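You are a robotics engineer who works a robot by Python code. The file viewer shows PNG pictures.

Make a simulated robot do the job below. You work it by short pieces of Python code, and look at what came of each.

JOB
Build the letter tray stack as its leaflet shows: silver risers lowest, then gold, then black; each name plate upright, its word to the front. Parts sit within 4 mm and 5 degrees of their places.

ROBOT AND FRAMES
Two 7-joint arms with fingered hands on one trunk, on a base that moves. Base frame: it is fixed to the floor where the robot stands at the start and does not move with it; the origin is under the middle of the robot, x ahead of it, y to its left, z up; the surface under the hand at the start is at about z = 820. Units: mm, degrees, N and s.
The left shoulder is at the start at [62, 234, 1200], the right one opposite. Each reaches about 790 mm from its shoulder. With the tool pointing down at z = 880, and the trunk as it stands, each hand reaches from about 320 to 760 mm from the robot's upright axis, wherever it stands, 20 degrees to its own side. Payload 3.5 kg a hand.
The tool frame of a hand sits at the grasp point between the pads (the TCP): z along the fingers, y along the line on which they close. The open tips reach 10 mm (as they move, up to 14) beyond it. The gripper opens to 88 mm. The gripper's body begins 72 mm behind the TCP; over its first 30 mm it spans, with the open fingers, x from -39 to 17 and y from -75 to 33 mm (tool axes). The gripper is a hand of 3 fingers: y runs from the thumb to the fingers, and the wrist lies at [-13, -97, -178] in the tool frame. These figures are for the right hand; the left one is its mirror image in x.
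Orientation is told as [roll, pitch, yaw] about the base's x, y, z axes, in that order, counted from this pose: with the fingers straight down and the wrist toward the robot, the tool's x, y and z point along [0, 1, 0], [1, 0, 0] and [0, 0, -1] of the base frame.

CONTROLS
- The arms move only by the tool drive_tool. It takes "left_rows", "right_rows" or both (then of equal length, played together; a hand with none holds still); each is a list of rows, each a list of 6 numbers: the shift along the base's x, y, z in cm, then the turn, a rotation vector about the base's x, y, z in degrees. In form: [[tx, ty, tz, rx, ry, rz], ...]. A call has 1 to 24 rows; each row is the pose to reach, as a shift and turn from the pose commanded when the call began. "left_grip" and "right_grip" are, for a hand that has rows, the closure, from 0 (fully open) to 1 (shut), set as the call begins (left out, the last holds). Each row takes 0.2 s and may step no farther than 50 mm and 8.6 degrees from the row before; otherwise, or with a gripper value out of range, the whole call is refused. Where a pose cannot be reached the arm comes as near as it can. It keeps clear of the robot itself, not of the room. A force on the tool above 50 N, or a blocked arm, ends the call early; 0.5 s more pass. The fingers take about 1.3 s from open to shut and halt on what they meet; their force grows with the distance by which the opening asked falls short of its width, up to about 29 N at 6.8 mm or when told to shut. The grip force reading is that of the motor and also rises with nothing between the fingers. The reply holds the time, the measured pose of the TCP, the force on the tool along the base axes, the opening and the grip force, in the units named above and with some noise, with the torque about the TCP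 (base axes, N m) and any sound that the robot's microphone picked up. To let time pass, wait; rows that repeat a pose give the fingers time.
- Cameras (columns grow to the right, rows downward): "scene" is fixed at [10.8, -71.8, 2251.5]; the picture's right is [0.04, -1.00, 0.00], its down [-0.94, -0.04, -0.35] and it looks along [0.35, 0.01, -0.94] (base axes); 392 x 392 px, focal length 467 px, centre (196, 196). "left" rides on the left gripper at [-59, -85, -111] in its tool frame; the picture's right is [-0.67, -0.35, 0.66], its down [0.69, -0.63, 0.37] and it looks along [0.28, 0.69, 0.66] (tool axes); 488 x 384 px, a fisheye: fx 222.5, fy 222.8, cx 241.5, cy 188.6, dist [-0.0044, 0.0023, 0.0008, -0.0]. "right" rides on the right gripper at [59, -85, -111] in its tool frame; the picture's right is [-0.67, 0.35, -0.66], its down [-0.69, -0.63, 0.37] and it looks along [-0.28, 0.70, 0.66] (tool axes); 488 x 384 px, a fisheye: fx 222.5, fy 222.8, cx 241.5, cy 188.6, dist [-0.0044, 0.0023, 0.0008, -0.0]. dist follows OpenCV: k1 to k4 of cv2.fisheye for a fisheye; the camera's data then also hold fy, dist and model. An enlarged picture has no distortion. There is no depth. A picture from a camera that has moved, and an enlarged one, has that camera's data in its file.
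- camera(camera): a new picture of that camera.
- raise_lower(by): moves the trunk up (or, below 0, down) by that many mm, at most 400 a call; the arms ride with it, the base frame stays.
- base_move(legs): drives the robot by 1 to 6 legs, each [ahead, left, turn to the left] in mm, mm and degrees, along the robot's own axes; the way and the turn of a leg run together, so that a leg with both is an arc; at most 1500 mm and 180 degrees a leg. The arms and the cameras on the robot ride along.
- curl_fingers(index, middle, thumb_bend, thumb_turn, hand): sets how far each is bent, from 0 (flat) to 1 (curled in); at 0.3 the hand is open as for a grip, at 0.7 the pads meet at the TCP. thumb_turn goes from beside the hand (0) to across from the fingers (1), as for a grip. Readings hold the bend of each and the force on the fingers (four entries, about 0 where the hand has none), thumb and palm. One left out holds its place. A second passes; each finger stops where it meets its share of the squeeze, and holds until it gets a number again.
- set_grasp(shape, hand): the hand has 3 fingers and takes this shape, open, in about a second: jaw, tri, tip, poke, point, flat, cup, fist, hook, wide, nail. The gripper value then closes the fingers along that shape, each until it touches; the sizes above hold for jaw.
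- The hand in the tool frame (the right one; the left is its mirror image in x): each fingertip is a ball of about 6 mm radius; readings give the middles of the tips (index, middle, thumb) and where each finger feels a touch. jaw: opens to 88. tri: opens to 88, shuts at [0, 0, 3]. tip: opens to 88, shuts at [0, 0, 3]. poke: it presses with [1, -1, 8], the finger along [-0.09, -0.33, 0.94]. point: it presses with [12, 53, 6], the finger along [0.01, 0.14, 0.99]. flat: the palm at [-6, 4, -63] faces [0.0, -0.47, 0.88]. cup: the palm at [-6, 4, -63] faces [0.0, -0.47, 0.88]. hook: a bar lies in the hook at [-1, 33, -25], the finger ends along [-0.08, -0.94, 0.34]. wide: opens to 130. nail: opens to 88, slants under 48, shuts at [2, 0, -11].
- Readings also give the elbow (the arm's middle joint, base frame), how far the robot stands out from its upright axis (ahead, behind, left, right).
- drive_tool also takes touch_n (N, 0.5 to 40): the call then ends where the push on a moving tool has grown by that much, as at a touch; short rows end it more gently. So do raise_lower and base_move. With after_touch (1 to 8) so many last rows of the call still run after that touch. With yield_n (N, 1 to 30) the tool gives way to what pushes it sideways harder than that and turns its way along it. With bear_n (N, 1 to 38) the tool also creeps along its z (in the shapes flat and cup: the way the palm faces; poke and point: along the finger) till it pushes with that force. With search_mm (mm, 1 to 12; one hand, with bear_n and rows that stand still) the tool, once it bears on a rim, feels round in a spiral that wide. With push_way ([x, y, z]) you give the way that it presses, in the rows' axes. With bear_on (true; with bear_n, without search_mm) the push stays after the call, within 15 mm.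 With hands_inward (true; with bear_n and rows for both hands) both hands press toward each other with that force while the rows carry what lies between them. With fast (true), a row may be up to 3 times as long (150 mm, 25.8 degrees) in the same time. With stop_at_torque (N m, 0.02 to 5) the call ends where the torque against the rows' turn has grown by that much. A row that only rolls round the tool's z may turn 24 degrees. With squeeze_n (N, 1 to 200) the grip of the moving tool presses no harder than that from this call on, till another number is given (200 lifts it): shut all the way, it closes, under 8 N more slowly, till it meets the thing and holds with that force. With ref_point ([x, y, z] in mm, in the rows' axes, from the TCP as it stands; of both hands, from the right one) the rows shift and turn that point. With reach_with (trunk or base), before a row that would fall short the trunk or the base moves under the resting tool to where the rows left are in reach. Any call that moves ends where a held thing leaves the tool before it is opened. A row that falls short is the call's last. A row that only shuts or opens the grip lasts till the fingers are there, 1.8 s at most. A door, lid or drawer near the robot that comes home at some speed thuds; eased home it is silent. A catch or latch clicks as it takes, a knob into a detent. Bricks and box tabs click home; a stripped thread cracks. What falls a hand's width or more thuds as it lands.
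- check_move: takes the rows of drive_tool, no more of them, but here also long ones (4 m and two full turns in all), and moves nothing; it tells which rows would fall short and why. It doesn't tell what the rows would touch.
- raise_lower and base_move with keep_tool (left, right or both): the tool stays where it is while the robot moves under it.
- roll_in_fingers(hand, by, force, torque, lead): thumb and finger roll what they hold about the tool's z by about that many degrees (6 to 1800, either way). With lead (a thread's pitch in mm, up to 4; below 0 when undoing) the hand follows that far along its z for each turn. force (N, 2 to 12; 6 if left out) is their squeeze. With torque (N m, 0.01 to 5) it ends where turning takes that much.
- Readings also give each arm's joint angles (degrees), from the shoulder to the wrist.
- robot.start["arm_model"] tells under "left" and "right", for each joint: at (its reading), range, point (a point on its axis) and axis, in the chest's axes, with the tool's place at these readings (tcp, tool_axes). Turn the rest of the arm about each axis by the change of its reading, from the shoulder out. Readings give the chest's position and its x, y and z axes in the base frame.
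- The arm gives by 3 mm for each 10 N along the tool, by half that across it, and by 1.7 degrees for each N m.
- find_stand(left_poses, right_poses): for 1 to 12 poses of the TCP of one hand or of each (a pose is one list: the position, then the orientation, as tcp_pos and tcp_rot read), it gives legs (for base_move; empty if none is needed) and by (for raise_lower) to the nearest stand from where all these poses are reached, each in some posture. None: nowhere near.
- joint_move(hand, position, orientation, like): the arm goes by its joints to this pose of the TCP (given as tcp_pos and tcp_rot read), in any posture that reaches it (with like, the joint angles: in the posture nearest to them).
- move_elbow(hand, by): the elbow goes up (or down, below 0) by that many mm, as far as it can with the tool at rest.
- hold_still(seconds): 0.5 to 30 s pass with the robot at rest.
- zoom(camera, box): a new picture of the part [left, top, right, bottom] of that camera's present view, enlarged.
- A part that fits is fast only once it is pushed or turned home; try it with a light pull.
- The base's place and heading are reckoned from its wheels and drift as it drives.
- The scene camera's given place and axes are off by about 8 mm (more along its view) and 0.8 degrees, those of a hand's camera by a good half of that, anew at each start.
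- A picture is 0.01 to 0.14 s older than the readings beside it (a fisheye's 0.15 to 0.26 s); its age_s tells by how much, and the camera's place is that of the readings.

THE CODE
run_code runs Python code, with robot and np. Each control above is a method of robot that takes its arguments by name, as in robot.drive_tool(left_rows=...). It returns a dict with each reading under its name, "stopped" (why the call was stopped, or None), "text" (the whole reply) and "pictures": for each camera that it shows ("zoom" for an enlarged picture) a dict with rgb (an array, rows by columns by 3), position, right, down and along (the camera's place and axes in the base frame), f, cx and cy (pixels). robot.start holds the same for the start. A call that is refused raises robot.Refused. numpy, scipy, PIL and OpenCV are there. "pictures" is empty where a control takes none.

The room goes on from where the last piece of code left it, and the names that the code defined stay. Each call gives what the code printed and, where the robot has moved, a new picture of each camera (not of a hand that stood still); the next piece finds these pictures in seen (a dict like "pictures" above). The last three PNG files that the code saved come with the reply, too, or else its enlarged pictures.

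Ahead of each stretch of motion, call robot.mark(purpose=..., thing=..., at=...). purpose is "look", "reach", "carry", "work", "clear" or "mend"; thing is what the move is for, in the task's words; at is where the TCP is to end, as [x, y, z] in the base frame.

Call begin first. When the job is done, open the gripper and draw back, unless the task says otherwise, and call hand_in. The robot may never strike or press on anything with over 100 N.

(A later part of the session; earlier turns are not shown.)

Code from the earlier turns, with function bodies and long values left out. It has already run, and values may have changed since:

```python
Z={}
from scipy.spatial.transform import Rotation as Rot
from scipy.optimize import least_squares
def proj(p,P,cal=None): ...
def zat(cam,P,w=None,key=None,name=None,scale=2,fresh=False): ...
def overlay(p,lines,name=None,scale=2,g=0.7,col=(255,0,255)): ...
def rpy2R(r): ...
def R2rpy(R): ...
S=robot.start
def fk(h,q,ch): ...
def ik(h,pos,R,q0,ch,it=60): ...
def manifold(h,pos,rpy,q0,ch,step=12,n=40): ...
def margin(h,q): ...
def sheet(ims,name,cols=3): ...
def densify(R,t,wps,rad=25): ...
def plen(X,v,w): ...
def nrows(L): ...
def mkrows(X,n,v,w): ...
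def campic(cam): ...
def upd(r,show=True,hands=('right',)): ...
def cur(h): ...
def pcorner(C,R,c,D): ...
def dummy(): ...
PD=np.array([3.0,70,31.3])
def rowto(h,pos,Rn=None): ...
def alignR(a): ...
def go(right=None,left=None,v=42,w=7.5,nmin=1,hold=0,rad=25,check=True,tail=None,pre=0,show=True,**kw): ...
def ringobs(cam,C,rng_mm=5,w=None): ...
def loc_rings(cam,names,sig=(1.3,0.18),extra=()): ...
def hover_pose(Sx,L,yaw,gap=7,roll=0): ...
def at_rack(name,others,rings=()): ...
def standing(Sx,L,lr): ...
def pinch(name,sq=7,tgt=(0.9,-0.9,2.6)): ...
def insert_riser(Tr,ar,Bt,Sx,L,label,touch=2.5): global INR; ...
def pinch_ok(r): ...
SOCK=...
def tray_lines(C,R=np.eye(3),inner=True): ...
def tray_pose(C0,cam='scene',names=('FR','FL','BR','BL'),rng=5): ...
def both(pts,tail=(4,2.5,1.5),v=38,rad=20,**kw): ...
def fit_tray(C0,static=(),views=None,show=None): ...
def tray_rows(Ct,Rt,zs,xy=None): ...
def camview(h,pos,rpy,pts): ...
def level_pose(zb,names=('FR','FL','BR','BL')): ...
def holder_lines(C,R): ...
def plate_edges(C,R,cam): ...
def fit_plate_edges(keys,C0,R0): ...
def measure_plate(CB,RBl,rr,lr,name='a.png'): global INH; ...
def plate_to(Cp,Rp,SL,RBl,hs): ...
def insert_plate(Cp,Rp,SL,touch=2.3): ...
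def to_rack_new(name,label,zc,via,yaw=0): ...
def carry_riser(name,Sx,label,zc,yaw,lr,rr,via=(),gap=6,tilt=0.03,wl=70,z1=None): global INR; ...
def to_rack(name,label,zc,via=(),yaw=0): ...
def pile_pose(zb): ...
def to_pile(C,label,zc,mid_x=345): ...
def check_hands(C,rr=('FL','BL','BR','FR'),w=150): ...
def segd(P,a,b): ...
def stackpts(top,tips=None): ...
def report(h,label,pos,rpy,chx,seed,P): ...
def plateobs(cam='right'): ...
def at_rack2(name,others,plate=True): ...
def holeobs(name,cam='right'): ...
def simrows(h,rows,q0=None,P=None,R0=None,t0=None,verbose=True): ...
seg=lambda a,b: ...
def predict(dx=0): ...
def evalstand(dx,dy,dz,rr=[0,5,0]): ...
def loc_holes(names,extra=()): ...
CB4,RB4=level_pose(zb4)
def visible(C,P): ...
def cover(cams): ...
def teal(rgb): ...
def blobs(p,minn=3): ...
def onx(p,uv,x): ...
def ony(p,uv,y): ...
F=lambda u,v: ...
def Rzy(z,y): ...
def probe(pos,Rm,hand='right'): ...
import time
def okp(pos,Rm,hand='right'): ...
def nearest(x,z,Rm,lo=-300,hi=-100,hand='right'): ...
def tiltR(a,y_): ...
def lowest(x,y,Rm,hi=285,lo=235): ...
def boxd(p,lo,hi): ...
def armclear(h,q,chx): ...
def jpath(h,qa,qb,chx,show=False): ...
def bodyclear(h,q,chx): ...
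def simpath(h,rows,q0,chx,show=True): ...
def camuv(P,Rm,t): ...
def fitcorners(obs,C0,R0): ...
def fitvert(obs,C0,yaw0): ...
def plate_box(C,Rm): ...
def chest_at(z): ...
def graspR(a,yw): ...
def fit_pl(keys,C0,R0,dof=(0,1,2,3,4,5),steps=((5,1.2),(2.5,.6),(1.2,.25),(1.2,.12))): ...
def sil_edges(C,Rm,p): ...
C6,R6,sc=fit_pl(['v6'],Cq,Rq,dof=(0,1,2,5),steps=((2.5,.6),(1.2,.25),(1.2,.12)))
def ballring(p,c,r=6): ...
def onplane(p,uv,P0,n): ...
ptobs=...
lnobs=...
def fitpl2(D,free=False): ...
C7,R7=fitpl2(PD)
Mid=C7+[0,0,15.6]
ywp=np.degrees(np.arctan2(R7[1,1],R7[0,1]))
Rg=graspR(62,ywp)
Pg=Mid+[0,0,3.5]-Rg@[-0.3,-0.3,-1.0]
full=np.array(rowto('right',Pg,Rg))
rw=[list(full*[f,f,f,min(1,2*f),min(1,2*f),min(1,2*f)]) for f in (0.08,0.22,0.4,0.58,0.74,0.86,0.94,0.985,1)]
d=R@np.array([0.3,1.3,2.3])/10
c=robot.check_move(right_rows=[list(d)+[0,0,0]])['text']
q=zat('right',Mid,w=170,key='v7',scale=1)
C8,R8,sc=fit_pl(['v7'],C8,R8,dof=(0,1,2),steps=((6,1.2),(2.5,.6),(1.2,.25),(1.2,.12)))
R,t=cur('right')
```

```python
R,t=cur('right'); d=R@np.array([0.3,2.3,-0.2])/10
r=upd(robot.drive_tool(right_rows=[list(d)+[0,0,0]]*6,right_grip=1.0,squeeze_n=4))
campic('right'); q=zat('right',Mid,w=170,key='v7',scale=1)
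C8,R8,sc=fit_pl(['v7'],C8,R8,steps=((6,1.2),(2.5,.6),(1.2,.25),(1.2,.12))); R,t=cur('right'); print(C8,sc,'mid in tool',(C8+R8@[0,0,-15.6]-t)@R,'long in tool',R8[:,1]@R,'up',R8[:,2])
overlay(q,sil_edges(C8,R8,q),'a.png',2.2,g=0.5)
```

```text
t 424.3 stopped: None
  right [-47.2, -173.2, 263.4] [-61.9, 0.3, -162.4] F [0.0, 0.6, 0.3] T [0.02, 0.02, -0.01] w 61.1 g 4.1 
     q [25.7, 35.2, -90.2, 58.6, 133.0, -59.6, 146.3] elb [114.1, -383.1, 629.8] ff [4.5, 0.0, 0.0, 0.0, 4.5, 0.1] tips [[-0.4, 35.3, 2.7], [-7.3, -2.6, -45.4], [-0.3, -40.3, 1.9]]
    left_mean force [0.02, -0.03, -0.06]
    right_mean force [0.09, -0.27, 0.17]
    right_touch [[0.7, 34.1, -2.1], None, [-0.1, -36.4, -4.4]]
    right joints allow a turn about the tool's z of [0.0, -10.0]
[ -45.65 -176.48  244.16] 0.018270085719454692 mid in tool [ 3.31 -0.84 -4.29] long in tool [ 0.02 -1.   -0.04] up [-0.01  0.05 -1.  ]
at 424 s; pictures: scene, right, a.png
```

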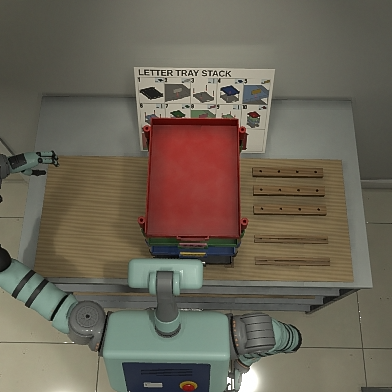

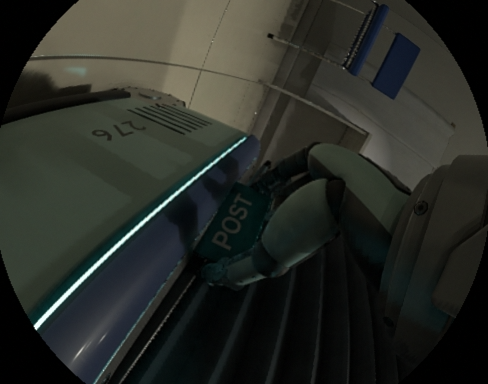

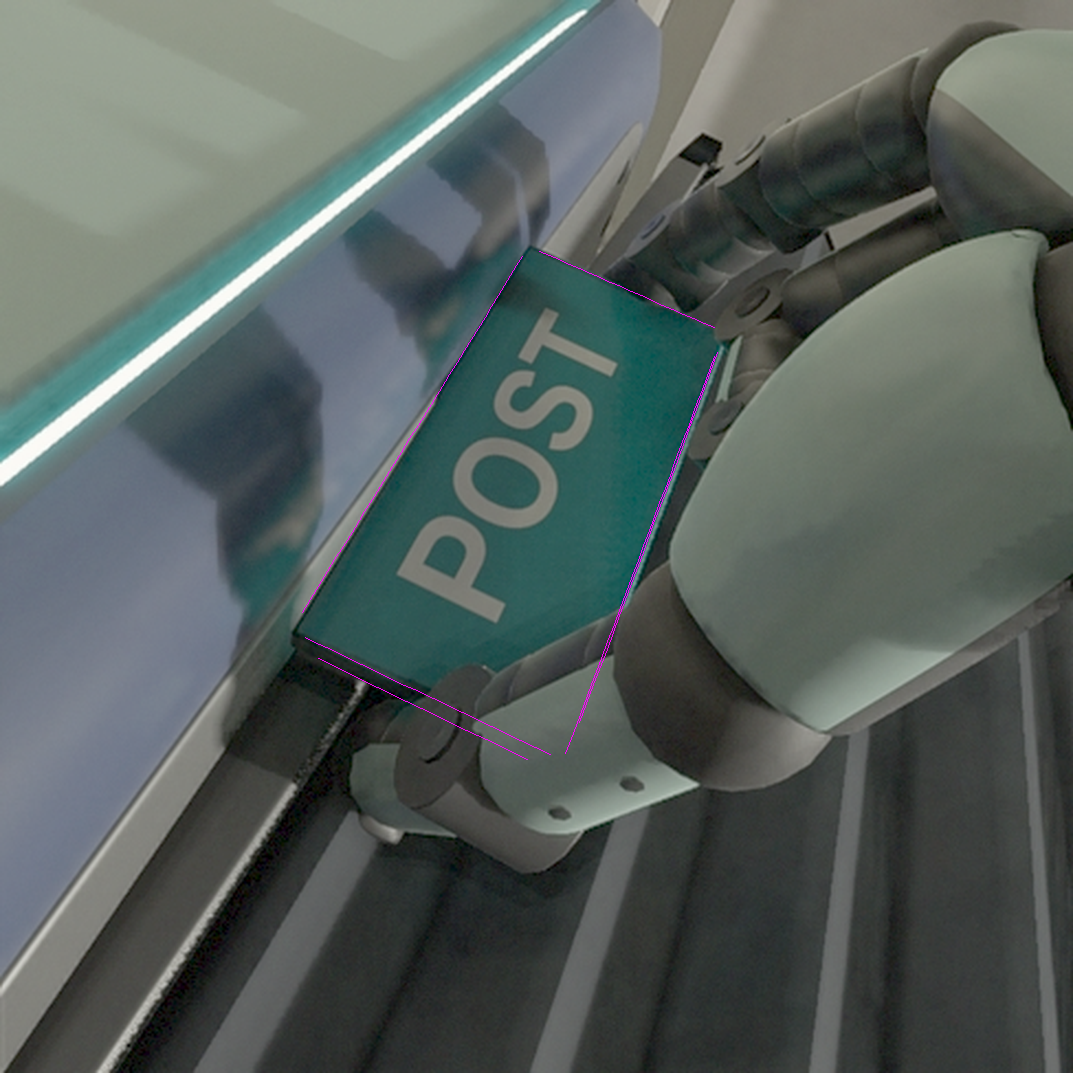

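```python
R,t=cur('right')
robot.mark(purpose='mend',thing='teal POST name plate',at=[-60,-290,345])
r=go(right=[(t+[1,-5,16],None,8),(t+[0,-45,45],None,20),([-60,-290,345],None)],v=16)
R,t2=cur('right'); campic('right'); q=zat('right',t2,w=170,key='v7',scale=1)
C9,R9,sc=fit_pl(['v7'],C8+t2-t,R8,steps=((6,1.2),(2.5,.6),(1.2,.25),(1.2,.12))); print(C9,sc,'mid in tool',(C9+R9@[0,0,-15.6]-t2)@R,'long in tool',R9[:,1]@R,'up in tool',R9[:,2]@R)
overlay(q,sil_edges(C9,R9,q),'a.png',2.0,g=0.5)
```

```text
t 427.0 stopped: None
  right [-61.1, -291.0, 348.6] [-61.9, 0.3, -162.4] F [-0.2, -0.7, -0.1] T [0.0, -0.01, 0.0] w 62.4 g 4.5 
     q [21.5, 61.0, -89.2, 81.4, 132.8, -58.7, 141.3] elb [112.3, -483.1, 717.7] ff [4.2, 0.0, 0.1, 0.0, 4.4, 0.0] tips [[-0.4, 35.3, 2.7], [-7.0, -2.8, -46.0], [0.0, -40.7, 1.3]]
    right_touch [[0.9, 32.8, -2.1], None, [-0.3, -37.0, -3.4]]
    right joints allow a turn about the tool's z of [40.0, -190.0]
[ -55.89 -295.74  330.85] 0.01818234313612144 mid in tool [ 3.9  -2.42 -5.74] long in tool [ 0.02 -1.   -0.04] up in tool [ 0.88 -0.    0.47]
at 427 s; pictures: scene, right, a.png
```

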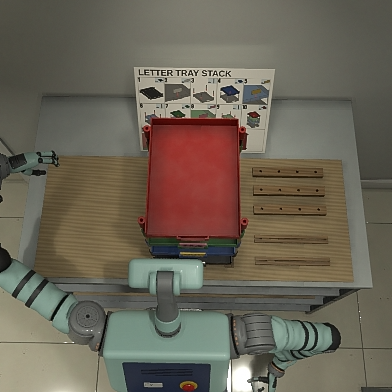

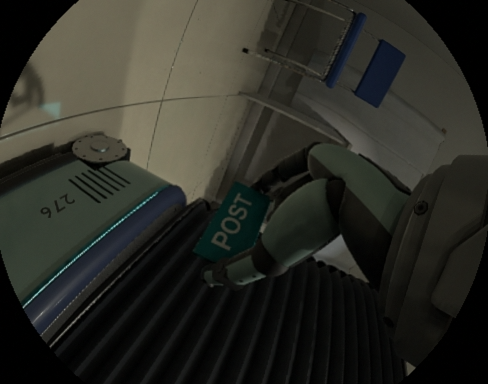

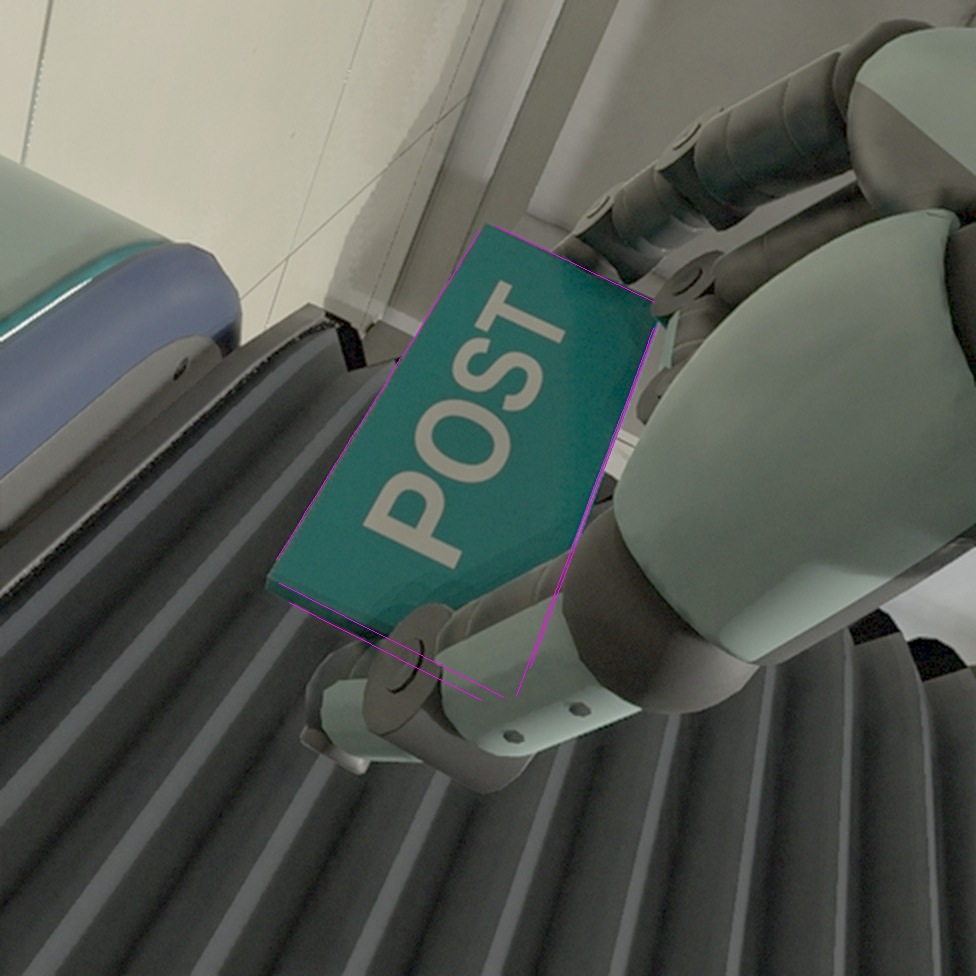

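```python
R,t=cur('right'); RIN=R.T@R9; MIN_=np.array([2.3,-1.9,-1.8])   # plate in the right tool
CHH=(np.array([[0.9992,-0.0005,-0.0412],[0.0005,1.0,-0.0007],[0.0412,0.0007,0.9992]]).T,np.array([-59.8,1.0,1262.5]))
RLP=rpy2R([0,-7,0]); DEP=8.5
def hands_for(M,Rp):
    Rr=Rp@RIN.T; tr=M-Rr@MIN_
    Rl=Rp@RLP; tl=M+Rp@[0,0,15.65-DEP]-Rl@[1,-0.5,2.5]
    return tr,Rr,tl,Rl
def plateR(roll,yaw,pit=0):
    base=np.column_stack([[0,1,0],[-1,0,0],[0,0,1.]])   # upright, front to -Y
    return Rot.from_rotvec([0,0,np.radians(yaw)]).as_matrix()@Rot.from_rotvec([0,np.radians(pit),0]).as_matrix()@Rot.from_rotvec([np.radians(-roll),0,0]).as_matrix()@base
print(plateR(90,0)[:,2],-plateR(90,0)[:,0])
def bestq(h,pos,Rm,seeds,chx):
    out=None
    for sd in seeds:
        q,e=ik(h,pos,Rm,sd,chx,it=80)
        if e>0.5: continue
        for s in manifold(h,pos,R2rpy(Rm),q,chx,step=18,n=5):
            c=armclear(h,s,chx); el=fk(h,s,chx)[2][3]
            if min(c.values())<15 or abs(el[1])<150: continue
            mg=margin(h,s).min()
            if out is None or mg>out[0]: out=(mg,s)
        if out: break
    return out
res=[]
for roll in (60,75,90):
    for yaw in (0,25,50):
        for M in ([470,-40,1270],):
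            tr,Rr,tl,Rl=hands_for(np.array(M,float),plateR(roll,yaw))
            a=bestq('right',tr,Rr,[[100,45,-60,95,100,-100,90],[80,50,-30,90,110,-90,50]],CHH); b=bestq('left',tl,Rl,[[100,40,-60,80,100,-90,60],[90,40,-50,80,140,-80,0],[90,40,-70,80,60,-80,-20]],CHH)
            print(roll,yaw,M,'R',None if a is None else (round(a[0]),np.round(a[1]).tolist()),'L',None if b is None else (round(b[0]),np.round(b[1]).tolist()))
print(bestq('left',np.array([317,-62,1165.]),RLP,[[100,25,-70,100,90,-100,120]],CHH)); print(S['left_joint angles']); dummy()
```

```text
[0. 1. 0.] [-0. -0.  1.]
60 0 [470, -40, 1270] R (34, [53.0, 30.0, -12.0, 110.0, 81.0, -89.0, 101.0]) L (0, [116.0, 36.0, -89.0, 65.0, 158.0, -98.0, 172.0])
60 25 [470, -40, 1270] R (52, [59.0, 34.0, -15.0, 90.0, 112.0, -85.0, 68.0]) L (30, [93.0, 26.0, -42.0, 76.0, 134.0, -133.0, -129.0])
60 50 [470, -40, 1270] R (30, [70.0, 21.0, -4.0, 63.0, 134.0, -119.0, 56.0]) L (33, [100.0, 30.0, -55.0, 80.0, 131.0, -121.0, -107.0])
75 0 [470, -40, 1270] R (37, [60.0, 22.0, -8.0, 107.0, 84.0, -115.0, 103.0]) L (8, [111.0, 44.0, -86.0, 75.0, 156.0, -80.0, 162.0])
75 25 [470, -40, 1270] R (53, [66.0, 36.0, -19.0, 91.0, 109.0, -93.0, 70.0]) L (0, [136.0, 43.0, -120.0, 90.0, 164.0, -48.0, 171.0])
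75 50 [470, -40, 1270] R (37, [72.0, 23.0, -7.0, 68.0, 127.0, -120.0, 53.0]) L (48, [89.0, 32.0, -45.0, 96.0, 111.0, -114.0, -105.0])
90 0 [470, -40, 1270] R (40, [70.0, 32.0, -22.0, 104.0, 91.0, -118.0, 107.0]) L (12, [94.0, 47.0, -68.0, 81.0, 147.0, -73.0, 160.0])
90 25 [470, -40, 1270] R (52, [72.0, 37.0, -24.0, 92.0, 106.0, -101.0, 72.0]) L (7, [131.0, 50.0, -118.0, 100.0, 157.0, -26.0, 161.0])
90 50 [470, -40, 1270] R (42, [74.0, 24.0, -10.0, 74.0, 121.0, -122.0, 51.0]) L (36, [71.0, 22.0, -30.0, 108.0, 90.0, -119.0, -107.0])
None
[103.4, 87.8, -17.4, 72.8, 163.4, -113.2, 9.6]
at 427 s; pictures: _.png
```

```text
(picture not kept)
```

```python
PI_=np.array([317,-62,1195.])
qi,e=ik('left',PI_,RLP,[100,25,-70,100,90,-100,120],CHH,it=100); sols=manifold('left',PI_,[0,-7,0],qi,CHH,step=12,n=8)
for s in sols[::2]: print(np.round(s),round(margin('left',s).min()),np.round(fk('left',s,CHH)[2][3]))
qi=max([s for s in sols if fk('left',s,CHH)[2][3][1]>100],key=lambda s:margin('left',s).min()); print('ins',np.round(qi))
res=[]
for roll in (60,80,100):
  for yaw in (-25,0,25,50):
    for pit in (-50,-25,0,25):
        M=np.array([450,-30,1275.]); tr,Rr,tl,Rl=hands_for(M,plateR(roll,yaw,pit))
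        b,e=ik('left',tl,Rl,qi,CHH,it=70)
        if e>0.5: continue
        a,e=ik('right',tr,Rr,[70,35,-25,95,100,-100,90],CHH,it=70)
        if e>0.5: continue
        res.append((round(min(margin('left',b).min(),margin('right',a).min())),roll,yaw,pit,np.round(a).tolist(),np.round(b).tolist(),armclear('right',a,CHH)['stack'],armclear('left',b,CHH)['stack']))
res.sort(key=lambda x:-x[0])
for x in res[:14]: print(x)
dummy()
```

```text
[ 161.   19. -121.  116.  110.  -50.  133.] 9 [ 107.  137. 1558.]
[ 150.   25. -110.  117.  107.  -67.  138.] 20 [ 159.  171. 1539.]
[ 138.   29. -100.  117.  107.  -83.  143.] 27 [ 206.  198. 1506.]
[ 126.   29.  -88.  117.  107. -100.  148.] 24 [ 245.  216. 1461.]
[ 114.   28.  -78.  117.  109. -117.  153.] 19 [ 274.  224. 1409.]
[ 104.   25.  -68.  117.  113. -135.  159.] 13 [ 291.  223. 1356.]
[  96.   21.  -61.  116.  120. -153.  167.] 5 [ 299.  216. 1311.]
ins [ 138.   29. -100.  117.  107.  -83.  143.]
(23, 100, 0, -25, [72.0, 39.0, -37.0, 121.0, 67.0, -110.0, 110.0], [97.0, 59.0, -80.0, 101.0, 135.0, -35.0, 133.0], 63, 32)
(15, 60, -25, -25, [51.0, 29.0, -29.0, 129.0, 32.0, -95.0, 123.0], [119.0, 49.0, -93.0, 89.0, 140.0, -67.0, 139.0], 15, 53)
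(15, 80, -25, -50, [58.0, 31.0, -45.0, 129.0, 16.0, -108.0, 117.0], [97.0, 58.0, -78.0, 100.0, 125.0, -36.0, 112.0], 10, 52)
(14, 60, -25, -50, [39.0, 23.0, -29.0, 129.0, 1.0, -67.0, 96.0], [111.0, 58.0, -89.0, 110.0, 93.0, -44.0, 158.0], 26, 61)
(14, 100, 0, -50, [57.0, 34.0, -39.0, 130.0, 26.0, -95.0, 97.0], [94.0, 61.0, -81.0, 109.0, 93.0, -18.0, 143.0], 20, 47)
(11, 80, 0, -25, [56.0, 35.0, -24.0, 123.0, 59.0, -89.0, 98.0], [114.0, 57.0, -92.0, 102.0, 124.0, -47.0, 161.0], 40, 41)
(10, 80, -25, -25, [69.0, 35.0, -41.0, 125.0, 57.0, -124.0, 141.0], [106.0, 51.0, -85.0, 84.0, 154.0, -64.0, 120.0], 47, 41)
(6, 100, -25, -50, [73.0, 27.0, -54.0, 122.0, 43.0, -146.0, 137.0], [84.0, 50.0, -66.0, 85.0, 158.0, -52.0, 81.0], 27, 47)
(2, 100, 25, -50, [45.0, 30.0, -18.0, 124.0, 48.0, -62.0, 51.0], [48.0, 7.0, -14.0, 121.0, 57.0, -107.0, 170.0], 27, 47)
(2, 100, 25, 25, [90.0, 34.0, -40.0, 72.0, 132.0, -126.0, 85.0], [108.0, 60.0, -94.0, 104.0, 160.0, -31.0, 170.0], 66, 32)
(1, 80, 0, 0, [69.0, 41.0, -27.0, 110.0, 90.0, -100.0, 111.0], [116.0, 50.0, -96.0, 84.0, 163.0, -68.0, 153.0], 77, 36)
(1, 100, -25, 0, [93.0, 41.0, -52.0, 105.0, 106.0, -131.0, 151.0], [84.0, 34.0, -48.0, 60.0, 163.0, -108.0, 148.0], 77, 27)
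(0, 60, -25, 0, [61.0, 37.0, -30.0, 124.0, 64.0, -106.0, 148.0], [113.0, 33.0, -82.0, 58.0, 164.0, -113.0, 153.0], 47, 50)
(0, 60, 0, -25, [44.0, 27.0, -13.0, 121.0, 59.0, -69.0, 82.0], [133.0, 47.0, -108.0, 98.0, 131.0, -58.0, 172.0], 23, 53)
at 427 s; pictures: _.png
```

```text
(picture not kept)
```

```python
def chest_real(z):
    zs=[916.7,1084,1190.2,1262.5]; p=np.radians(np.interp(z,zs,[27.8,12.8,5.65,2.36])); return (Rot.from_rotvec([0,p,0]).as_matrix(),np.array([np.interp(z,zs,[69.6,-5.9,-40.7,-59.8]),1,z]))
R,t=cur('right'); q=np.array(S['right_joint angles'],float); ql=np.array(S['left_joint angles'],float); Rl_,tl_=cur('left')
for cz,dz in ((1000,70),(1084,140),(1190,240),(1262,310)):
    q,e=ik('right',t+[0,0,dz],R,q,chest_real(cz),it=100); ql,e2=ik('left',tl_,Rl_,ql,chest_real(cz),it=100); print(cz,np.round(q),round(e,1),armclear('right',q,chest_real(cz)),np.round(ql))
qUp=q; qlUp=ql
res=[]
for roll in (90,100,110):
  for yaw in (-10,0,10):
    for pit in (-18,-28):
      for M in ([470,-30,1280],[510,-30,1280]):
        tr,Rr,tl,Rl=hands_for(np.array(M,float),plateR(roll,yaw,pit))
        b,e=ik('left',tl,Rl,[97,59,-80,101,135,-35,133],CHH,it=70); a,e2=ik('right',tr,Rr,[72,39,-37,121,67,-110,110],CHH,it=70)
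        if max(e,e2)<0.5: res.append((round(min(margin('left',b).min(),margin('right',a).min(),abs(b[5])-10)),roll,yaw,pit,M,np.round(a).tolist(),np.round(b).tolist(),armclear('right',a,CHH)['stack'],armclear('left',b,CHH)['stack']))
res.sort(key=lambda x:-x[0])
for x in res[:8]: print(x)
dummy()
```

```text
1000 [ 20.  56. -91.  74. 138. -65. 142.] 0.0 {'table': 109, 'cab': 317, 'stack': 221} [ 77.  85. -13.  79. 157. -98.  -6.]
1084 [ 18.  52. -93.  66. 143. -71. 142.] 0.0 {'table': 125, 'cab': 325, 'stack': 241} [ 61.  76. -14.  79. 150. -90. -18.]
1190 [ 16.  48. -95.  60. 146. -77. 143.] 0.0 {'table': 127, 'cab': 333, 'stack': 262} [ 49.  65. -17.  73. 143. -85. -31.]
1262 [ 15.  46. -95.  56. 149. -80. 144.] 0.0 {'table': 127, 'cab': 338, 'stack': 267} [ 44.  57. -19.  65. 139. -84. -41.]
(30, 90, 0, -28, [510, -30, 1280], [66.0, 38.0, -32.0, 111.0, 55.0, -85.0, 93.0], [103.0, 53.0, -85.0, 87.0, 134.0, -43.0, 136.0], 52, 42)
(26, 100, 0, -28, [470, -30, 1280], [71.0, 39.0, -37.0, 118.0, 61.0, -105.0, 105.0], [95.0, 57.0, -79.0, 97.0, 135.0, -36.0, 130.0], 66, 39)
(26, 100, 10, -18, [510, -30, 1280], [74.0, 39.0, -34.0, 102.0, 74.0, -91.0, 84.0], [101.0, 54.0, -85.0, 90.0, 137.0, -36.0, 142.0], 74, 35)
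(24, 90, 0, -28, [470, -30, 1280], [65.0, 40.0, -32.0, 120.0, 58.0, -93.0, 101.0], [107.0, 57.0, -89.0, 98.0, 129.0, -38.0, 143.0], 57, 42)
(23, 90, -10, -28, [470, -30, 1280], [69.0, 37.0, -37.0, 120.0, 56.0, -107.0, 116.0], [99.0, 54.0, -78.0, 90.0, 141.0, -50.0, 128.0], 54, 42)
(23, 90, 0, -18, [470, -30, 1280], [69.0, 40.0, -32.0, 115.0, 71.0, -99.0, 104.0], [106.0, 55.0, -86.0, 93.0, 141.0, -48.0, 144.0], 73, 39)
(23, 100, 0, -28, [510, -30, 1280], [72.0, 37.0, -37.0, 110.0, 57.0, -97.0, 97.0], [93.0, 52.0, -75.0, 85.0, 141.0, -43.0, 124.0], 63, 39)
(22, 110, 10, -18, [510, -30, 1280], [79.0, 38.0, -38.0, 101.0, 74.0, -100.0, 87.0], [90.0, 53.0, -75.0, 90.0, 142.0, -33.0, 130.0], 75, 33)
at 427 s; pictures: _.png
```

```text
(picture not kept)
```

```python
robot.mark(purpose='mend',thing='teal POST name plate',at=[500,-30,1285])
r=upd(robot.raise_lower(by=310,keep_tool='left'),hands=('right','left'))
print(S['chest position'],S['chest axes'])
ch=(np.array(S['chest axes']).T,np.array(S['chest position']))
MH=np.array([500,-30,1285.]); RH=plateR(90,0,-28); trH,RrH,tlH,RlH=hands_for(MH,RH)
qH,e=ik('right',trH,RrH,[66,38,-32,111,55,-85,93],ch,it=100); print(np.round(qH),e)
def legok(h,qa,qb,chx,n=13):
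    pa,pb=fk(h,qa,chx)[0],fk(h,qb,chx)[0]; cl=1e9; dev=0; L=0; prev=pa
    for f in np.linspace(0,1,n):
        q=qa+f*(qb-qa); p=fk(h,q,chx)[0]; cl=min(cl,min(armclear(h,q,chx).values()),bodyclear(h,q,chx) if h=='right' else 1e9)
        dev=max(dev,segd(p[None],pa,pb)); L+=np.linalg.norm(p-prev); prev=p
        if p[2]<min(pa[2],pb[2])-30: cl=-99
    return cl,dev,L
q0=np.array(S['right_joint angles'],float); print('direct',legok('right',q0,qH,ch))
rng=np.random.default_rng(1); res=[]; t0=time.time()
while time.time()-t0<25:
    qm=q0+rng.uniform(0.3,0.7)*(qH-q0)+rng.normal(0,1,7)*[25,25,20,25,25,25,20]
    if margin('right',qm).min()<10 or qm[5]>-20 or min(armclear('right',qm,ch).values())<50: continue
    a=legok('right',q0,qm,ch,9)
    if a[0]<45 or a[1]>150: continue
    b=legok('right',qm,qH,ch,9)
    if b[0]<45 or b[1]>150: continue
    res.append((a[2]+b[2]+2*(np.abs(qm-q0).max()+np.abs(qH-qm).max()),qm,a,b))
res.sort(key=lambda x:x[0]); print(len(res))
for x in res[:5]: print(round(x[0]),np.round(x[1]),np.round(fk('right',x[1],ch)[0]),np.round(x[2]),np.round(x[3]))
dummy()
```

```text
t 432.2 stopped: None
  right [-60.5, -290.7, 655.6] [-62.0, 0.2, -162.6] F [0.1, -0.1, 0.8] T [0.0, -0.03, 0.02] w 65.9 g 4.2 
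     q [10.0, 46.1, -85.3, 57.5, 141.5, -84.5, 148.5] elb [22.1, -437.7, 1033.8] ff [4.3, 0.0, 0.0, 0.1, 4.2, 0.1] tips [[1.5, 35.8, 2.7], [-7.0, -2.8, -46.0], [-1.2, -41.2, 3.4]]
  left [522.9, 330.8, 1087.6] [-0.3, -25.2, -62.1] F [0.1, -0.4, 0.0] T [-0.04, 0.0, 0.02] w 32.6 g 0.0 
     q [43.5, 55.8, -16.2, 64.6, 138.1, -85.7, -40.0] elb [174.1, 458.2, 1160.3] ff [0.0, 0.1, 0.0, 0.0, 0.0, 0.1] tips [[-5.1, 23.0, 4.1], [10.1, 21.6, 3.3], [0.5, -23.1, 2.0]]
    right_touch [[0.2, 33.4, -1.1], None, [-0.7, -37.6, -3.8]]
[-60.0, 0.4, 1260.2] [[0.9992, -0.0005, -0.0406], [0.0005, 1.0, -0.0001], [0.0406, 0.0001, 0.9992]]
[ 67.  38. -32. 112.  57. -88.  95.] 0.005377825186985864
direct (-50, np.float64(193.73240958621105), np.float64(991.5335301909493))
0
at 432 s; pictures: scene, right, _.png
```

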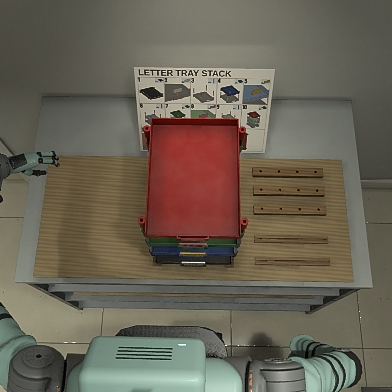

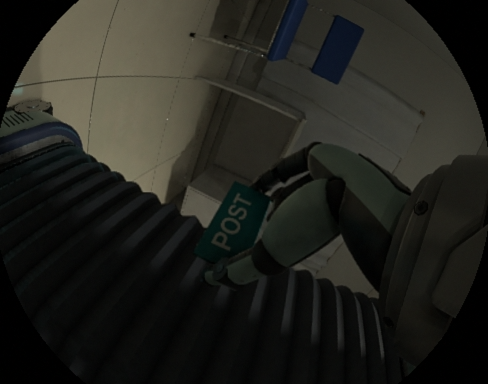

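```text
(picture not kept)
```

```python
jpath('right',q0,qH,ch,True); print(bodyclear('right',q0,ch),armclear('right',qH,ch))
from scipy.optimize import minimize
def pathcost(x,verbose=False):
    Q=[q0]+list(x.reshape(-1,7))+[qH]; c=0; out=[]
    for qa,qb in zip(Q[:-1],Q[1:]):
        pa,pb=fk('right',qa,ch)[0],fk('right',qb,ch)[0]; prev=pa; mn=1e9
        for f in np.linspace(0,1,9)[1:]:
            q=qa+f*(qb-qa); p=fk('right',q,ch)[0]; cl=min(min(armclear('right',q,ch).values()),bodyclear('right',q,ch)); mn=min(mn,cl)
            c+=max(0,55-cl)*12+np.linalg.norm(p-prev)+5*max(0,segd(p[None],pa,pb)-130); prev=p
        c+=np.abs(qb-qa).max()*1.5+20*max(0,12-margin('right',qb).min())+20*max(0,qb[5]+25); out.append(mn)
    return (c,out) if verbose else c
best_=None; t0=time.time()
for x0 in ([35,95,-75,95,110,-55,130],[45,85,-55,100,110,-60,110],[20,85,-60,115,110,-50,120]):
    x=np.array(x0,float); c=pathcost(x); sg=12
    for it in range(260):
        xn=x+rng.normal(0,sg,7)*(rng.random(7)<0.5); cn=pathcost(xn)
        if cn<c: x,c=xn,cn
        if it%80==79: sg*=0.6
    print(np.round(x),np.round(fk('right',x,ch)[0]),pathcost(x,True),round(time.time()-t0))
    if best_ is None or c<best_[0]: best_=(c,x)
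qV=best_[1]; jpath('right',q0,qV,ch,True); jpath('right',qV,qH,ch,True); dummy()
```

```text
0.0 [ -61. -290.  657.] wrist [  76. -405.  753.] {'table': 129, 'cab': 331, 'stack': 268}
0.1 [  20. -259.  664.] wrist [ 152. -367.  774.] {'table': 52, 'cab': 342, 'stack': 184}
0.2 [ 102. -229.  682.] wrist [ 223. -328.  811.] {'table': -18, 'cab': 356, 'stack': 106}
0.3 [ 182. -199.  712.] wrist [ 286. -290.  860.] {'table': -50, 'cab': 373, 'stack': 8}
0.4 [ 260. -169.  755.] wrist [ 338. -254.  922.] {'table': -50, 'cab': 391, 'stack': -28}
0.5 [ 333. -140.  812.] wrist [ 376. -221.  993.] {'table': -45, 'cab': 410, 'stack': -49}
0.6 [ 398. -112.  883.] wrist [ 399. -192. 1069.] {'table': -15, 'cab': 429, 'stack': -50}
0.7 [451. -85. 968.] wrist [ 407. -167. 1148.] {'table': 72, 'cab': 449, 'stack': -50}
0.8 [ 488.  -61. 1065.] wrist [ 399. -148. 1225.] {'table': 184, 'cab': 467, 'stack': -50}
0.9 [ 507.  -43. 1172.] wrist [ 377. -134. 1298.] {'table': 256, 'cab': 484, 'stack': -15}
1.0 [ 503.  -31. 1284.] wrist [ 343. -127. 1364.] {'table': 283, 'cab': 491, 'stack': 55}
99 {'table': 283, 'cab': 491, 'stack': 55}
[  6. 131. -53. 124.  71. -30. 151.] [ 229. -547. 1023.] (np.float64(3400.74254844875), [53, -15]) 7
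[-18. 135.   3. 117. 123. -98. 132.] [ 254. -492. 1133.] (np.float64(2442.4589581530354), [56, 17]) 14
[  37.  151.  -27.  163.   99. -106.   47.] [ 147. -476. 1280.] (np.float64(3073.178517819357), [15, 45]) 20
0.0 [ -61. -290.  657.] wrist [  76. -405.  753.] {'table': 129, 'cab': 331, 'stack': 268}
0.1 [ -32. -337.  681.] wrist [  90. -456.  790.] {'table': 114, 'cab': 295, 'stack': 291}
0.2 [   1. -387.  713.] wrist [ 109. -504.  838.] {'table': 95, 'cab': 266, 'stack': 309}
0.3 [  35. -438.  753.] wrist [ 131. -545.  896.] {'table': 77, 'cab': 243, 'stack': 314}
0.4 [  69. -484.  803.] wrist [ 156. -574.  963.] {'table': 47, 'cab': 227, 'stack': 324}
0.5 [ 104. -521.  861.] wrist [ 183. -588. 1035.] {'table': 58, 'cab': 221, 'stack': 332}
0.6 [ 138. -545.  923.] wrist [ 210. -584. 1108.] {'table': 106, 'cab': 223, 'stack': 335}
0.7 [ 171. -554.  985.] wrist [ 237. -560. 1177.] {'table': 131, 'cab': 234, 'stack': 321}
0.8 [ 202. -547. 1043.] wrist [ 260. -519. 1235.] {'table': 169, 'cab': 253, 'stack': 280}
0.9 [ 230. -526. 1094.] wrist [ 278. -461. 1280.] {'table': 215, 'cab': 281, 'stack': 234}
1.0 [ 254. -492. 1133.] wrist [ 287. -394. 1308.] {'table': 253, 'cab': 316, 'stack': 171}
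0.0 [ 254. -492. 1133.] wrist [ 287. -394. 1308.] {'table': 253, 'cab': 316, 'stack': 171}
0.1 [ 273. -500. 1130.] wrist [ 279. -416. 1315.] {'table': 250, 'cab': 280, 'stack': 186}
0.2 [ 298. -499. 1123.] wrist [ 276. -429. 1313.] {'table': 243, 'cab': 253, 'stack': 190}
0.3 [ 330. -485. 1115.] wrist [ 281. -432. 1305.] {'table': 235, 'cab': 237, 'stack': 182}
0.4 [ 368. -458. 1110.] wrist [ 293. -423. 1296.] {'table': 230, 'cab': 233, 'stack': 163}
0.5 [ 410. -416. 1113.] wrist [ 311. -401. 1289.] {'table': 232, 'cab': 245, 'stack': 133}
0.6 [ 451. -360. 1125.] wrist [ 331. -365. 1289.] {'table': 245, 'cab': 273, 'stack': 97}
0.7 [ 486. -291. 1150.] wrist [ 349. -318. 1297.] {'table': 269, 'cab': 317, 'stack': 59}
0.8 [ 510. -211. 1186.] wrist [ 360. -261. 1313.] {'table': 276, 'cab': 373, 'stack': -10}
0.9 [ 517. -123. 1232.] wrist [ 359. -196. 1336.] {'table': 271, 'cab': 436, 'stack': 27}
1.0 [ 503.  -31. 1284.] wrist [ 343. -127. 1364.] {'table': 283, 'cab': 491, 'stack': 55}
at 432 s; pictures: _.png
```

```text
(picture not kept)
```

```python
cands=[]
for qm in ([6,131,-53,124,71,-30,151],[10,120,-45,125,80,-45,135],[15,110,-40,128,80,-55,125],[0,115,-30,125,90,-60,130],[5,100,-30,130,80,-65,120],[10,125,-40,120,90,-55,125]):
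    qm=np.array(qm,float); p,Rm,_,_=fk('right',qm,ch)
    X=densify(Rm,p,[([380,-400,1280],None,80),(trH+[0,-60,20],RrH,30),(trH,RrH)],25)
    rv=np.degrees(Rot.from_matrix(RrH@Rm.T).as_rotvec()); Rmid=Rot.from_rotvec(np.radians(rv*0.5)).as_matrix()@Rm
    X=densify(Rm,p,[([390,-400,1275],Rmid,90),(trH,RrH)],25); n=nrows(plen(X,40,7.5)[-1]); rows=mkrows(X,n,40,7.5)
    qe=simpath('right',rows,qm,ch,show=False)
    print(qm,np.round(p),np.round(R2rpy(Rm)),np.round(legok('right',q0,qm,ch,21)),'rot',round(np.linalg.norm(rv)),n,np.round(qe))
dummy()
```

```text
[  6. 131. -53. 124.  71. -30. 151.] [ 232. -546. 1024.] [ 19.  18. -89.] [ 52. 132. 621.] rot 100 19 [-66. 147. 109. 112.  51. -52. 113.]
[ 10. 120. -45. 125.  80. -45. 135.] [ 262. -484. 1004.] [ 14.  19. -74.] [ 13. 105. 569.] rot 89 19 [-66. 147. 109. 112.  51. -52. 113.]
[ 15. 110. -40. 128.  80. -55. 125.] [ 291. -417. 1003.] [ 14.  19. -55.] [-17.  91. 553.] rot 75 18 [ 72.  45. -41. 113.  57. -81. 101.]
[  0. 115. -30. 125.  90. -60. 130.] [ 249. -461.  993.] [  4.  21. -72.] [ 12.  87. 530.] rot 91 19 [-66. 147. 109. 112.  51. -52. 113.]
[  5. 100. -30. 130.  80. -65. 120.] [ 265. -380.  967.] [ 10.  23. -47.] [-11.  67. 485.] rot 73 19 [-66. 147. 109. 112.  51. -52. 113.]
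[ 10. 125. -40. 120.  90. -55. 125.] [ 268. -536. 1052.] [  6.  10. -74.] [ 12. 107. 623.] rot 89 18 [-66. 147. 109. 112.  51. -52. 113.]
at 432 s; pictures: _.png
```

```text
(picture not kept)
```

```python
best_=None; t0=time.time()
for x0 in ([6,125,-53,120,75,-35,145, 70,85,-50,115,75,-60,105],[5,110,-45,110,100,-55,135, 65,80,-40,115,75,-70,100]):
    x=np.array(x0,float); c=pathcost(x); sg=9
    for it in range(450):
        xn=x+rng.normal(0,sg,14)*(rng.random(14)<0.3); cn=pathcost(xn)
        if cn<c: x,c=xn,cn
        if it%150==149: sg*=0.6
    print(np.round(x),[np.round(fk('right',v,ch)[0]) for v in x.reshape(-1,7)],pathcost(x,True),round(time.time()-t0))
    if best_ is None or c<best_[0]: best_=(c,x)
QV=list(best_[1].reshape(-1,7))
for qa,qb in zip([q0]+QV,QV+[qH]): print(legok('right',qa,qb,ch,31)); jpath('right',qa,qb,ch,True)
dummy()
```

```text
[  9. 124. -59. 132.  87. -30. 155.  69.  85. -47. 115.  83. -57. 121.] [array([ 187., -447.,  970.]), array([ 494., -228., 1279.])] (np.float64(1482.4553501780144), [57, 56, 55]) 16
[  3. 112. -49. 125. 125. -75. 134.  63.  80. -37. 118.  76. -69.  79.] [array([  85., -416.,  947.]), array([ 483., -238., 1264.])] (np.float64(1411.3996053050598), [55, 55, 55]) 33
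(54, np.float64(48.76549365174283), np.float64(367.1429571106892))
0.0 [ -61. -290.  657.] wrist [  76. -405.  753.] {'table': 129, 'cab': 331, 'stack': 268}
0.1 [ -43. -313.  676.] wrist [  86. -430.  780.] {'table': 118, 'cab': 305, 'stack': 275}
0.2 [ -24. -335.  698.] wrist [  98. -452.  811.] {'table': 107, 'cab': 283, 'stack': 283}
0.3 [  -4. -356.  723.] wrist [ 110. -471.  845.] {'table': 94, 'cab': 263, 'stack': 290}
0.4 [  16. -375.  751.] wrist [ 123. -486.  883.] {'table': 83, 'cab': 247, 'stack': 288}
0.5 [  34. -391.  782.] wrist [ 135. -497.  923.] {'table': 74, 'cab': 235, 'stack': 282}
0.6 [  51. -404.  814.] wrist [ 146. -502.  965.] {'table': 57, 'cab': 227, 'stack': 278}
0.7 [  65. -413.  848.] wrist [ 155. -501. 1007.] {'table': 59, 'cab': 223, 'stack': 274}
0.8 [  75. -418.  882.] wrist [ 162. -495. 1049.] {'table': 83, 'cab': 224, 'stack': 268}
0.9 [  82. -419.  916.] wrist [ 166. -482. 1089.] {'table': 118, 'cab': 228, 'stack': 253}
1.0 [  85. -416.  947.] wrist [ 167. -465. 1126.] {'table': 152, 'cab': 237, 'stack': 234}
(53, np.float64(93.69596728261017), np.float64(581.3972236805561))
0.0 [  85. -416.  947.] wrist [ 167. -465. 1126.] {'table': 152, 'cab': 237, 'stack': 234}
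0.1 [ 135. -407.  949.] wrist [ 195. -452. 1138.] {'table': 120, 'cab': 234, 'stack': 199}
0.2 [ 185. -397.  958.] wrist [ 221. -438. 1153.] {'table': 77, 'cab': 232, 'stack': 167}
0.3 [ 234. -384.  973.] wrist [ 245. -422. 1172.] {'table': 68, 'cab': 233, 'stack': 138}
0.4 [ 283. -369.  995.] wrist [ 267. -406. 1194.] {'table': 94, 'cab': 236, 'stack': 113}
0.5 [ 329. -351. 1024.] wrist [ 286. -388. 1219.] {'table': 130, 'cab': 242, 'stack': 89}
0.6 [ 372. -332. 1060.] wrist [ 302. -370. 1247.] {'table': 174, 'cab': 250, 'stack': 68}
0.7 [ 409. -310. 1103.] wrist [ 314. -350. 1278.] {'table': 222, 'cab': 262, 'stack': 62}
0.8 [ 441. -287. 1152.] wrist [ 322. -331. 1310.] {'table': 271, 'cab': 276, 'stack': 68}
0.9 [ 466. -263. 1206.] wrist [ 325. -311. 1343.] {'table': 322, 'cab': 292, 'stack': 53}
1.0 [ 483. -238. 1264.] wrist [ 324. -291. 1378.] {'table': 371, 'cab': 311, 'stack': 69}
(55, np.float64(13.916641940335923), np.float64(211.11771407131303))
0.0 [ 483. -238. 1264.] wrist [ 324. -291. 1378.] {'table': 371, 'cab': 311, 'stack': 69}
0.1 [ 490. -219. 1264.] wrist [ 330. -276. 1374.] {'table': 370, 'cab': 327, 'stack': 60}
0.2 [ 495. -199. 1264.] wrist [ 335. -261. 1372.] {'table': 363, 'cab': 344, 'stack': 55}
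0.3 [ 500. -178. 1265.] wrist [ 339. -245. 1369.] {'table': 350, 'cab': 363, 'stack': 55}
0.4 [ 503. -158. 1267.] wrist [ 342. -229. 1367.] {'table': 338, 'cab': 381, 'stack': 56}
0.5 [ 506. -137. 1268.] wrist [ 345. -213. 1366.] {'table': 327, 'cab': 401, 'stack': 57}
0.6 [ 507. -116. 1271.] wrist [ 346. -196. 1364.] {'table': 316, 'cab': 421, 'stack': 59}
0.7 [ 508.  -95. 1273.] wrist [ 347. -179. 1364.] {'table': 307, 'cab': 441, 'stack': 61}
0.8 [ 507.  -73. 1276.] wrist [ 346. -161. 1363.] {'table': 298, 'cab': 461, 'stack': 64}
0.9 [ 506.  -52. 1280.] wrist [ 345. -144. 1363.] {'table': 290, 'cab': 481, 'stack': 66}
1.0 [ 503.  -31. 1284.] wrist [ 343. -127. 1364.] {'table': 283, 'cab': 491, 'stack': 55}
at 432 s; pictures: _.png
```

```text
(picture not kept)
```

```python
def jmove(h,q,show=True):
    chx=(np.array(S['chest axes']).T,np.array(S['chest position'])); qa=np.array(S[h+'_joint angles'],float)
    cl=legok(h,qa,q,chx,21); print('leg',np.round(cl)); assert cl[0]>30
    p,Rm,_,_=fk(h,q,chx)
    return upd(robot.joint_move(hand=h,position=[float(x) for x in p],orientation=[float(x) for x in R2rpy(Rm)],like=[float(x) for x in q]),show,hands=(h,))
r=jmove('right',QV[0]); assert r['right_finger forces'][0]>2 and r['right_finger forces'][4]>2
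r=jmove('right',QV[1]); dummy()
```

```text
leg [ 54.  49. 367.]
t 434.3 stopped: None
  right [85.1, -415.0, 948.5] [-36.4, 33.3, -119.8] F [-0.7, 0.9, -0.2] T [0.0, 0.02, 0.01] w 62.7 g 3.9 
     q [6.0, 112.0, -52.0, 125.5, 123.8, -74.6, 135.1] elb [0.1, -525.7, 1357.3] ff [4.6, 0.1, 0.1, 0.0, 4.4, 0.0] tips [[1.5, 35.8, 2.7], [-7.0, -2.8, -46.0], [-0.4, -39.8, 2.0]]
    right_touch [[1.4, 34.0, -1.8], None, [1.1, -35.7, -4.3]]
leg [ 54.  93. 581.]
t 437.1 stopped: None
  right [483.2, -239.5, 1266.6] [10.1, -25.4, 3.1] F [-0.1, 0.6, 0.4] T [0.01, -0.02, 0.02] w 62.4 g 4.8 
     q [63.7, 80.3, -36.0, 118.9, 78.1, -71.0, 79.0] elb [144.8, -499.2, 1295.4] ff [4.0, 0.1, 0.0, 0.1, 3.9, 0.0] tips [[0.8, 36.4, 4.0], [-7.0, -2.8, -46.0], [-0.2, -39.4, 2.0]]
    right_touch [[0.2, 33.9, -1.9], None, [1.2, -35.9, -7.2]]
at 437 s; pictures: scene, right, _.png
```

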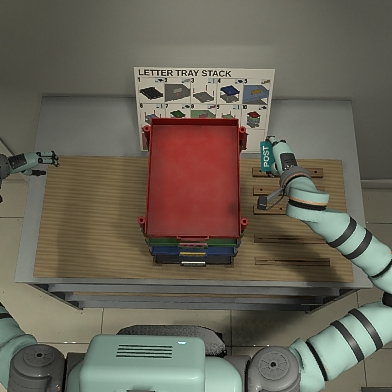

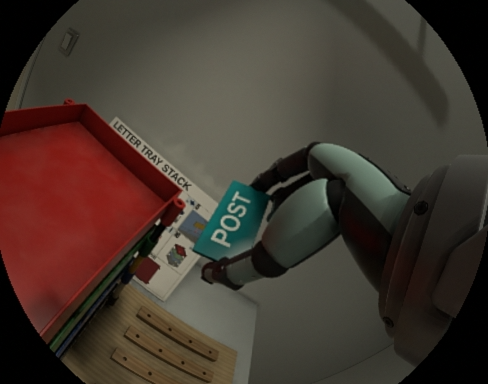

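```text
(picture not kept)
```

```python
ch=(np.array(S['chest axes']).T,np.array(S['chest position']))
def held_r(keys_extra=(),show='a.png',rings=('BR',)):
    global RIN,MIN_
    loc_rings('right',[CB4+RB4@SOCK[n] for n in rings])
    R,t=cur('right'); Rp=R@RIN; M=t+R@MIN_
    zat('right',t,w=170,key='ha',scale=1); zat('scene',M,w=50,key='hb',scale=1)
    keys=['ha','hb']+list(keys_extra)
    C,Rp,sc=fit_pl(keys,M+Rp@[0,0,15.65],Rp,steps=((6,1.2),(2.5,.6),(1.2,.25),(1.2,.12))); M=C+Rp@[0,0,-15.65]
    RIN=R.T@Rp; MIN_=(M-t)@R; print('score',round(sc*1000,1),'mid',M,'in tool',MIN_,'up',RIN[:,2],'long',RIN[:,1])
    sheet([overlay(Z[k],sil_edges(C,Rp,Z[k]),None,640/Z[k]['rgb'].shape[0],0.6) for k in keys],show)
    return M,Rp
M,Rp=held_r()
trH,RrH,tlH,RlH=hands_for(MH,RH); tlS=tlH-RlH[:,2]*45
qlS,e=ik('left',tlS,RlH,[103,53,-85,87,134,-43,136],ch,it=100); ql0=np.array(S['left_joint angles'],float); print(np.round(qlS),e,tlS)
print(legok('left',ql0,qlS,ch,21)); jpath('left',ql0,qlS,ch,True);
```

```text
stop ('right', 137) [-1.06 -0.17 -0.27  0.01 -0.11  0.01] res [-0.1 -0. ]
score 35.9 mid [ 481.44 -233.65 1267.29] in tool [ 4.06 -0.65 -3.08] up [ 0.89 -0.01  0.46] long [-0.   -1.   -0.02]
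[103.  61. -83.  92. 138. -47. 134.] 0.003147960575614685 [ 498.4    24.36 1290.14]
(46, np.float64(13.719550329504571), np.float64(369.270456715038))
0.0 [ 520.  332. 1090.] wrist [ 455.  483. 1209.] {'table': 197, 'cab': 1114, 'stack': 207}
0.1 [ 525.  286. 1121.] wrist [ 471.  443. 1237.] {'table': 229, 'cab': 1112, 'stack': 166}
0.2 [ 526.  242. 1151.] wrist [ 480.  404. 1264.] {'table': 262, 'cab': 1109, 'stack': 127}
0.3 [ 524.  200. 1179.] wrist [ 485.  366. 1289.] {'table': 295, 'cab': 1106, 'stack': 92}
0.4 [ 520.  161. 1204.] wrist [ 485.  331. 1311.] {'table': 324, 'cab': 1103, 'stack': 66}
0.5 [ 515.  126. 1227.] wrist [ 481.  298. 1330.] {'table': 346, 'cab': 1074, 'stack': 50}
0.6 [ 509.   95. 1247.] wrist [ 474.  269. 1347.] {'table': 357, 'cab': 1040, 'stack': 46}
0.7 [ 505.   69. 1263.] wrist [ 465.  243. 1360.] {'table': 363, 'cab': 1012, 'stack': 48}
0.8 [ 501.   49. 1275.] wrist [ 455.  221. 1372.] {'table': 366, 'cab': 990, 'stack': 51}
0.9 [ 499.   33. 1284.] wrist [ 444.  203. 1381.] {'table': 367, 'cab': 976, 'stack': 52}
1.0 [ 498.   24. 1290.] wrist [ 432.  189. 1388.] {'table': 367, 'cab': 970, 'stack': 52}
at 437 s; pictures: a.png
```

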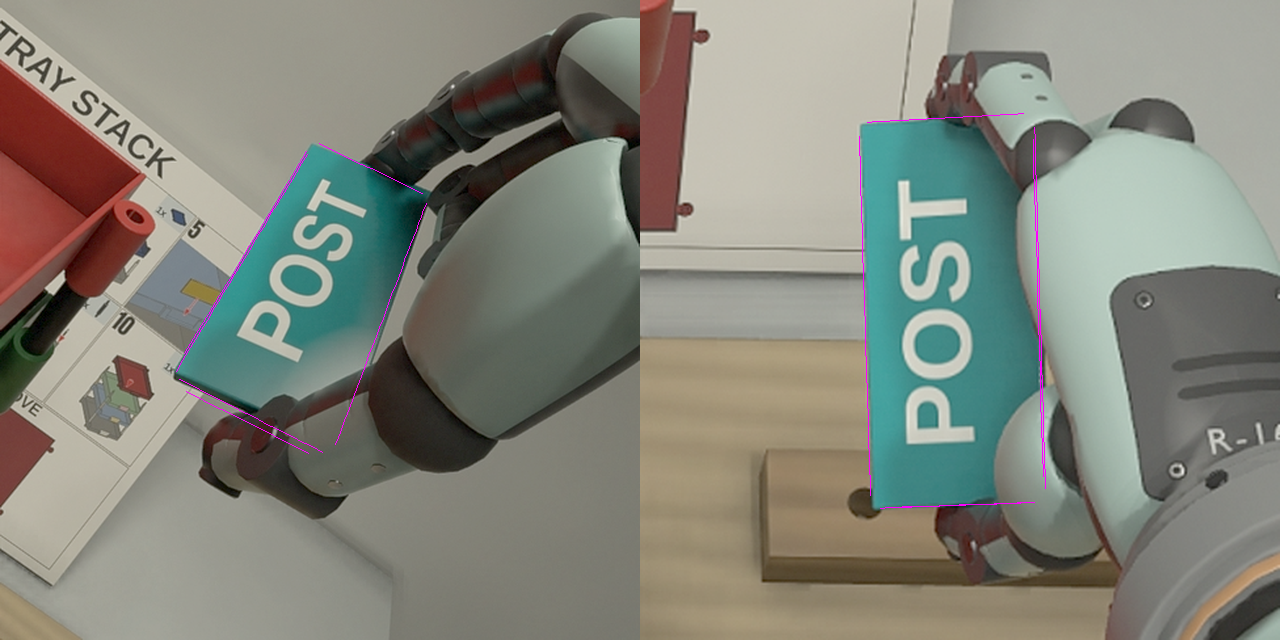

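```python
r=jmove('left',qlS)
r=go(right=[(trH,RrH)],v=30,w=6)
loc_rings('left',[CB4+RB4@SOCK[n] for n in ('FR','BR','BL','FL')])
Rl,tl=cur('left'); R,t=cur('right'); zat('left',t+R@MIN_,w=130,key='hc',scale=1)
M,Rp=held_r(['hc'],rings=('BL','BR'))
print('left tool',tl,'plate top in left tool',(M+Rp@[0,0,15.65]-tl)@Rl,'rot',np.degrees(Rot.from_matrix(Rp@RLP@Rl.T).as_rotvec()))
```

```text
leg [ 46.  14. 369.]
t 440.1 stopped: None
  left [497.4, 23.7, 1290.1] [-76.8, 61.0, 15.0] F [0.4, -0.2, 0.2] T [0.02, 0.0, -0.01] w 32.6 g 0.0 
     q [100.7, 61.1, -81.2, 93.1, 135.7, -47.1, 135.6] elb [235.0, 400.1, 1379.3] ff [0.1, 0.0, 0.1, 0.0, 0.1, 0.0] tips [[-5.1, 23.0, 4.1], [10.1, 21.6, 3.3], [0.5, -23.1, 2.0]]
    right_touch [[0.4, 34.6, -2.5], None, [0.9, -36.0, -7.7]]
t 442.8 stopped: None
  right [503.8, -31.8, 1283.6] [27.4, -29.2, -0.6] F [0.1, -0.5, 0.5] T [0.03, 0.02, 0.03] w 61.8 g 3.8 
     q [75.4, 46.9, -44.2, 112.8, 59.3, -82.8, 104.8] elb [261.9, -376.8, 1258.6] ff [3.8, 0.1, 0.0, 0.0, 3.8, 0.0] tips [[0.8, 36.4, 4.0], [-7.0, -2.8, -46.0], [-0.2, -39.4, 2.0]]
    right_touch [[1.6, 33.5, -2.1], None, [1.4, -36.1, -6.5]]
    right joints allow a turn about the tool's z of [50.0, -50.0]
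stop ('left', 93) [-0.6  -0.39 -2.55  0.02  0.04  0.02] res [ 0.9 -0.6  0.2 -0.2  0.3  0.7 -2.  -0.2]
stop ('right', 139) [-1.28 -0.85 -0.2   0.07 -0.1   0.12] res [-0.1 -0.1 -0.   0.1]
score 56.9 mid [ 500.03  -27.11 1287.67] in tool [ 5.06 -0.75 -4.7 ] up [ 0.84 -0.02  0.55] long [ 0.02 -1.   -0.06]
left tool [ 498.91   25.83 1291.74] plate top in left tool [ 1.05  1.12 37.8 ] rot [-5.5   2.62 -2.42]
at 443 s; pictures: scene, right, left, a.png
```

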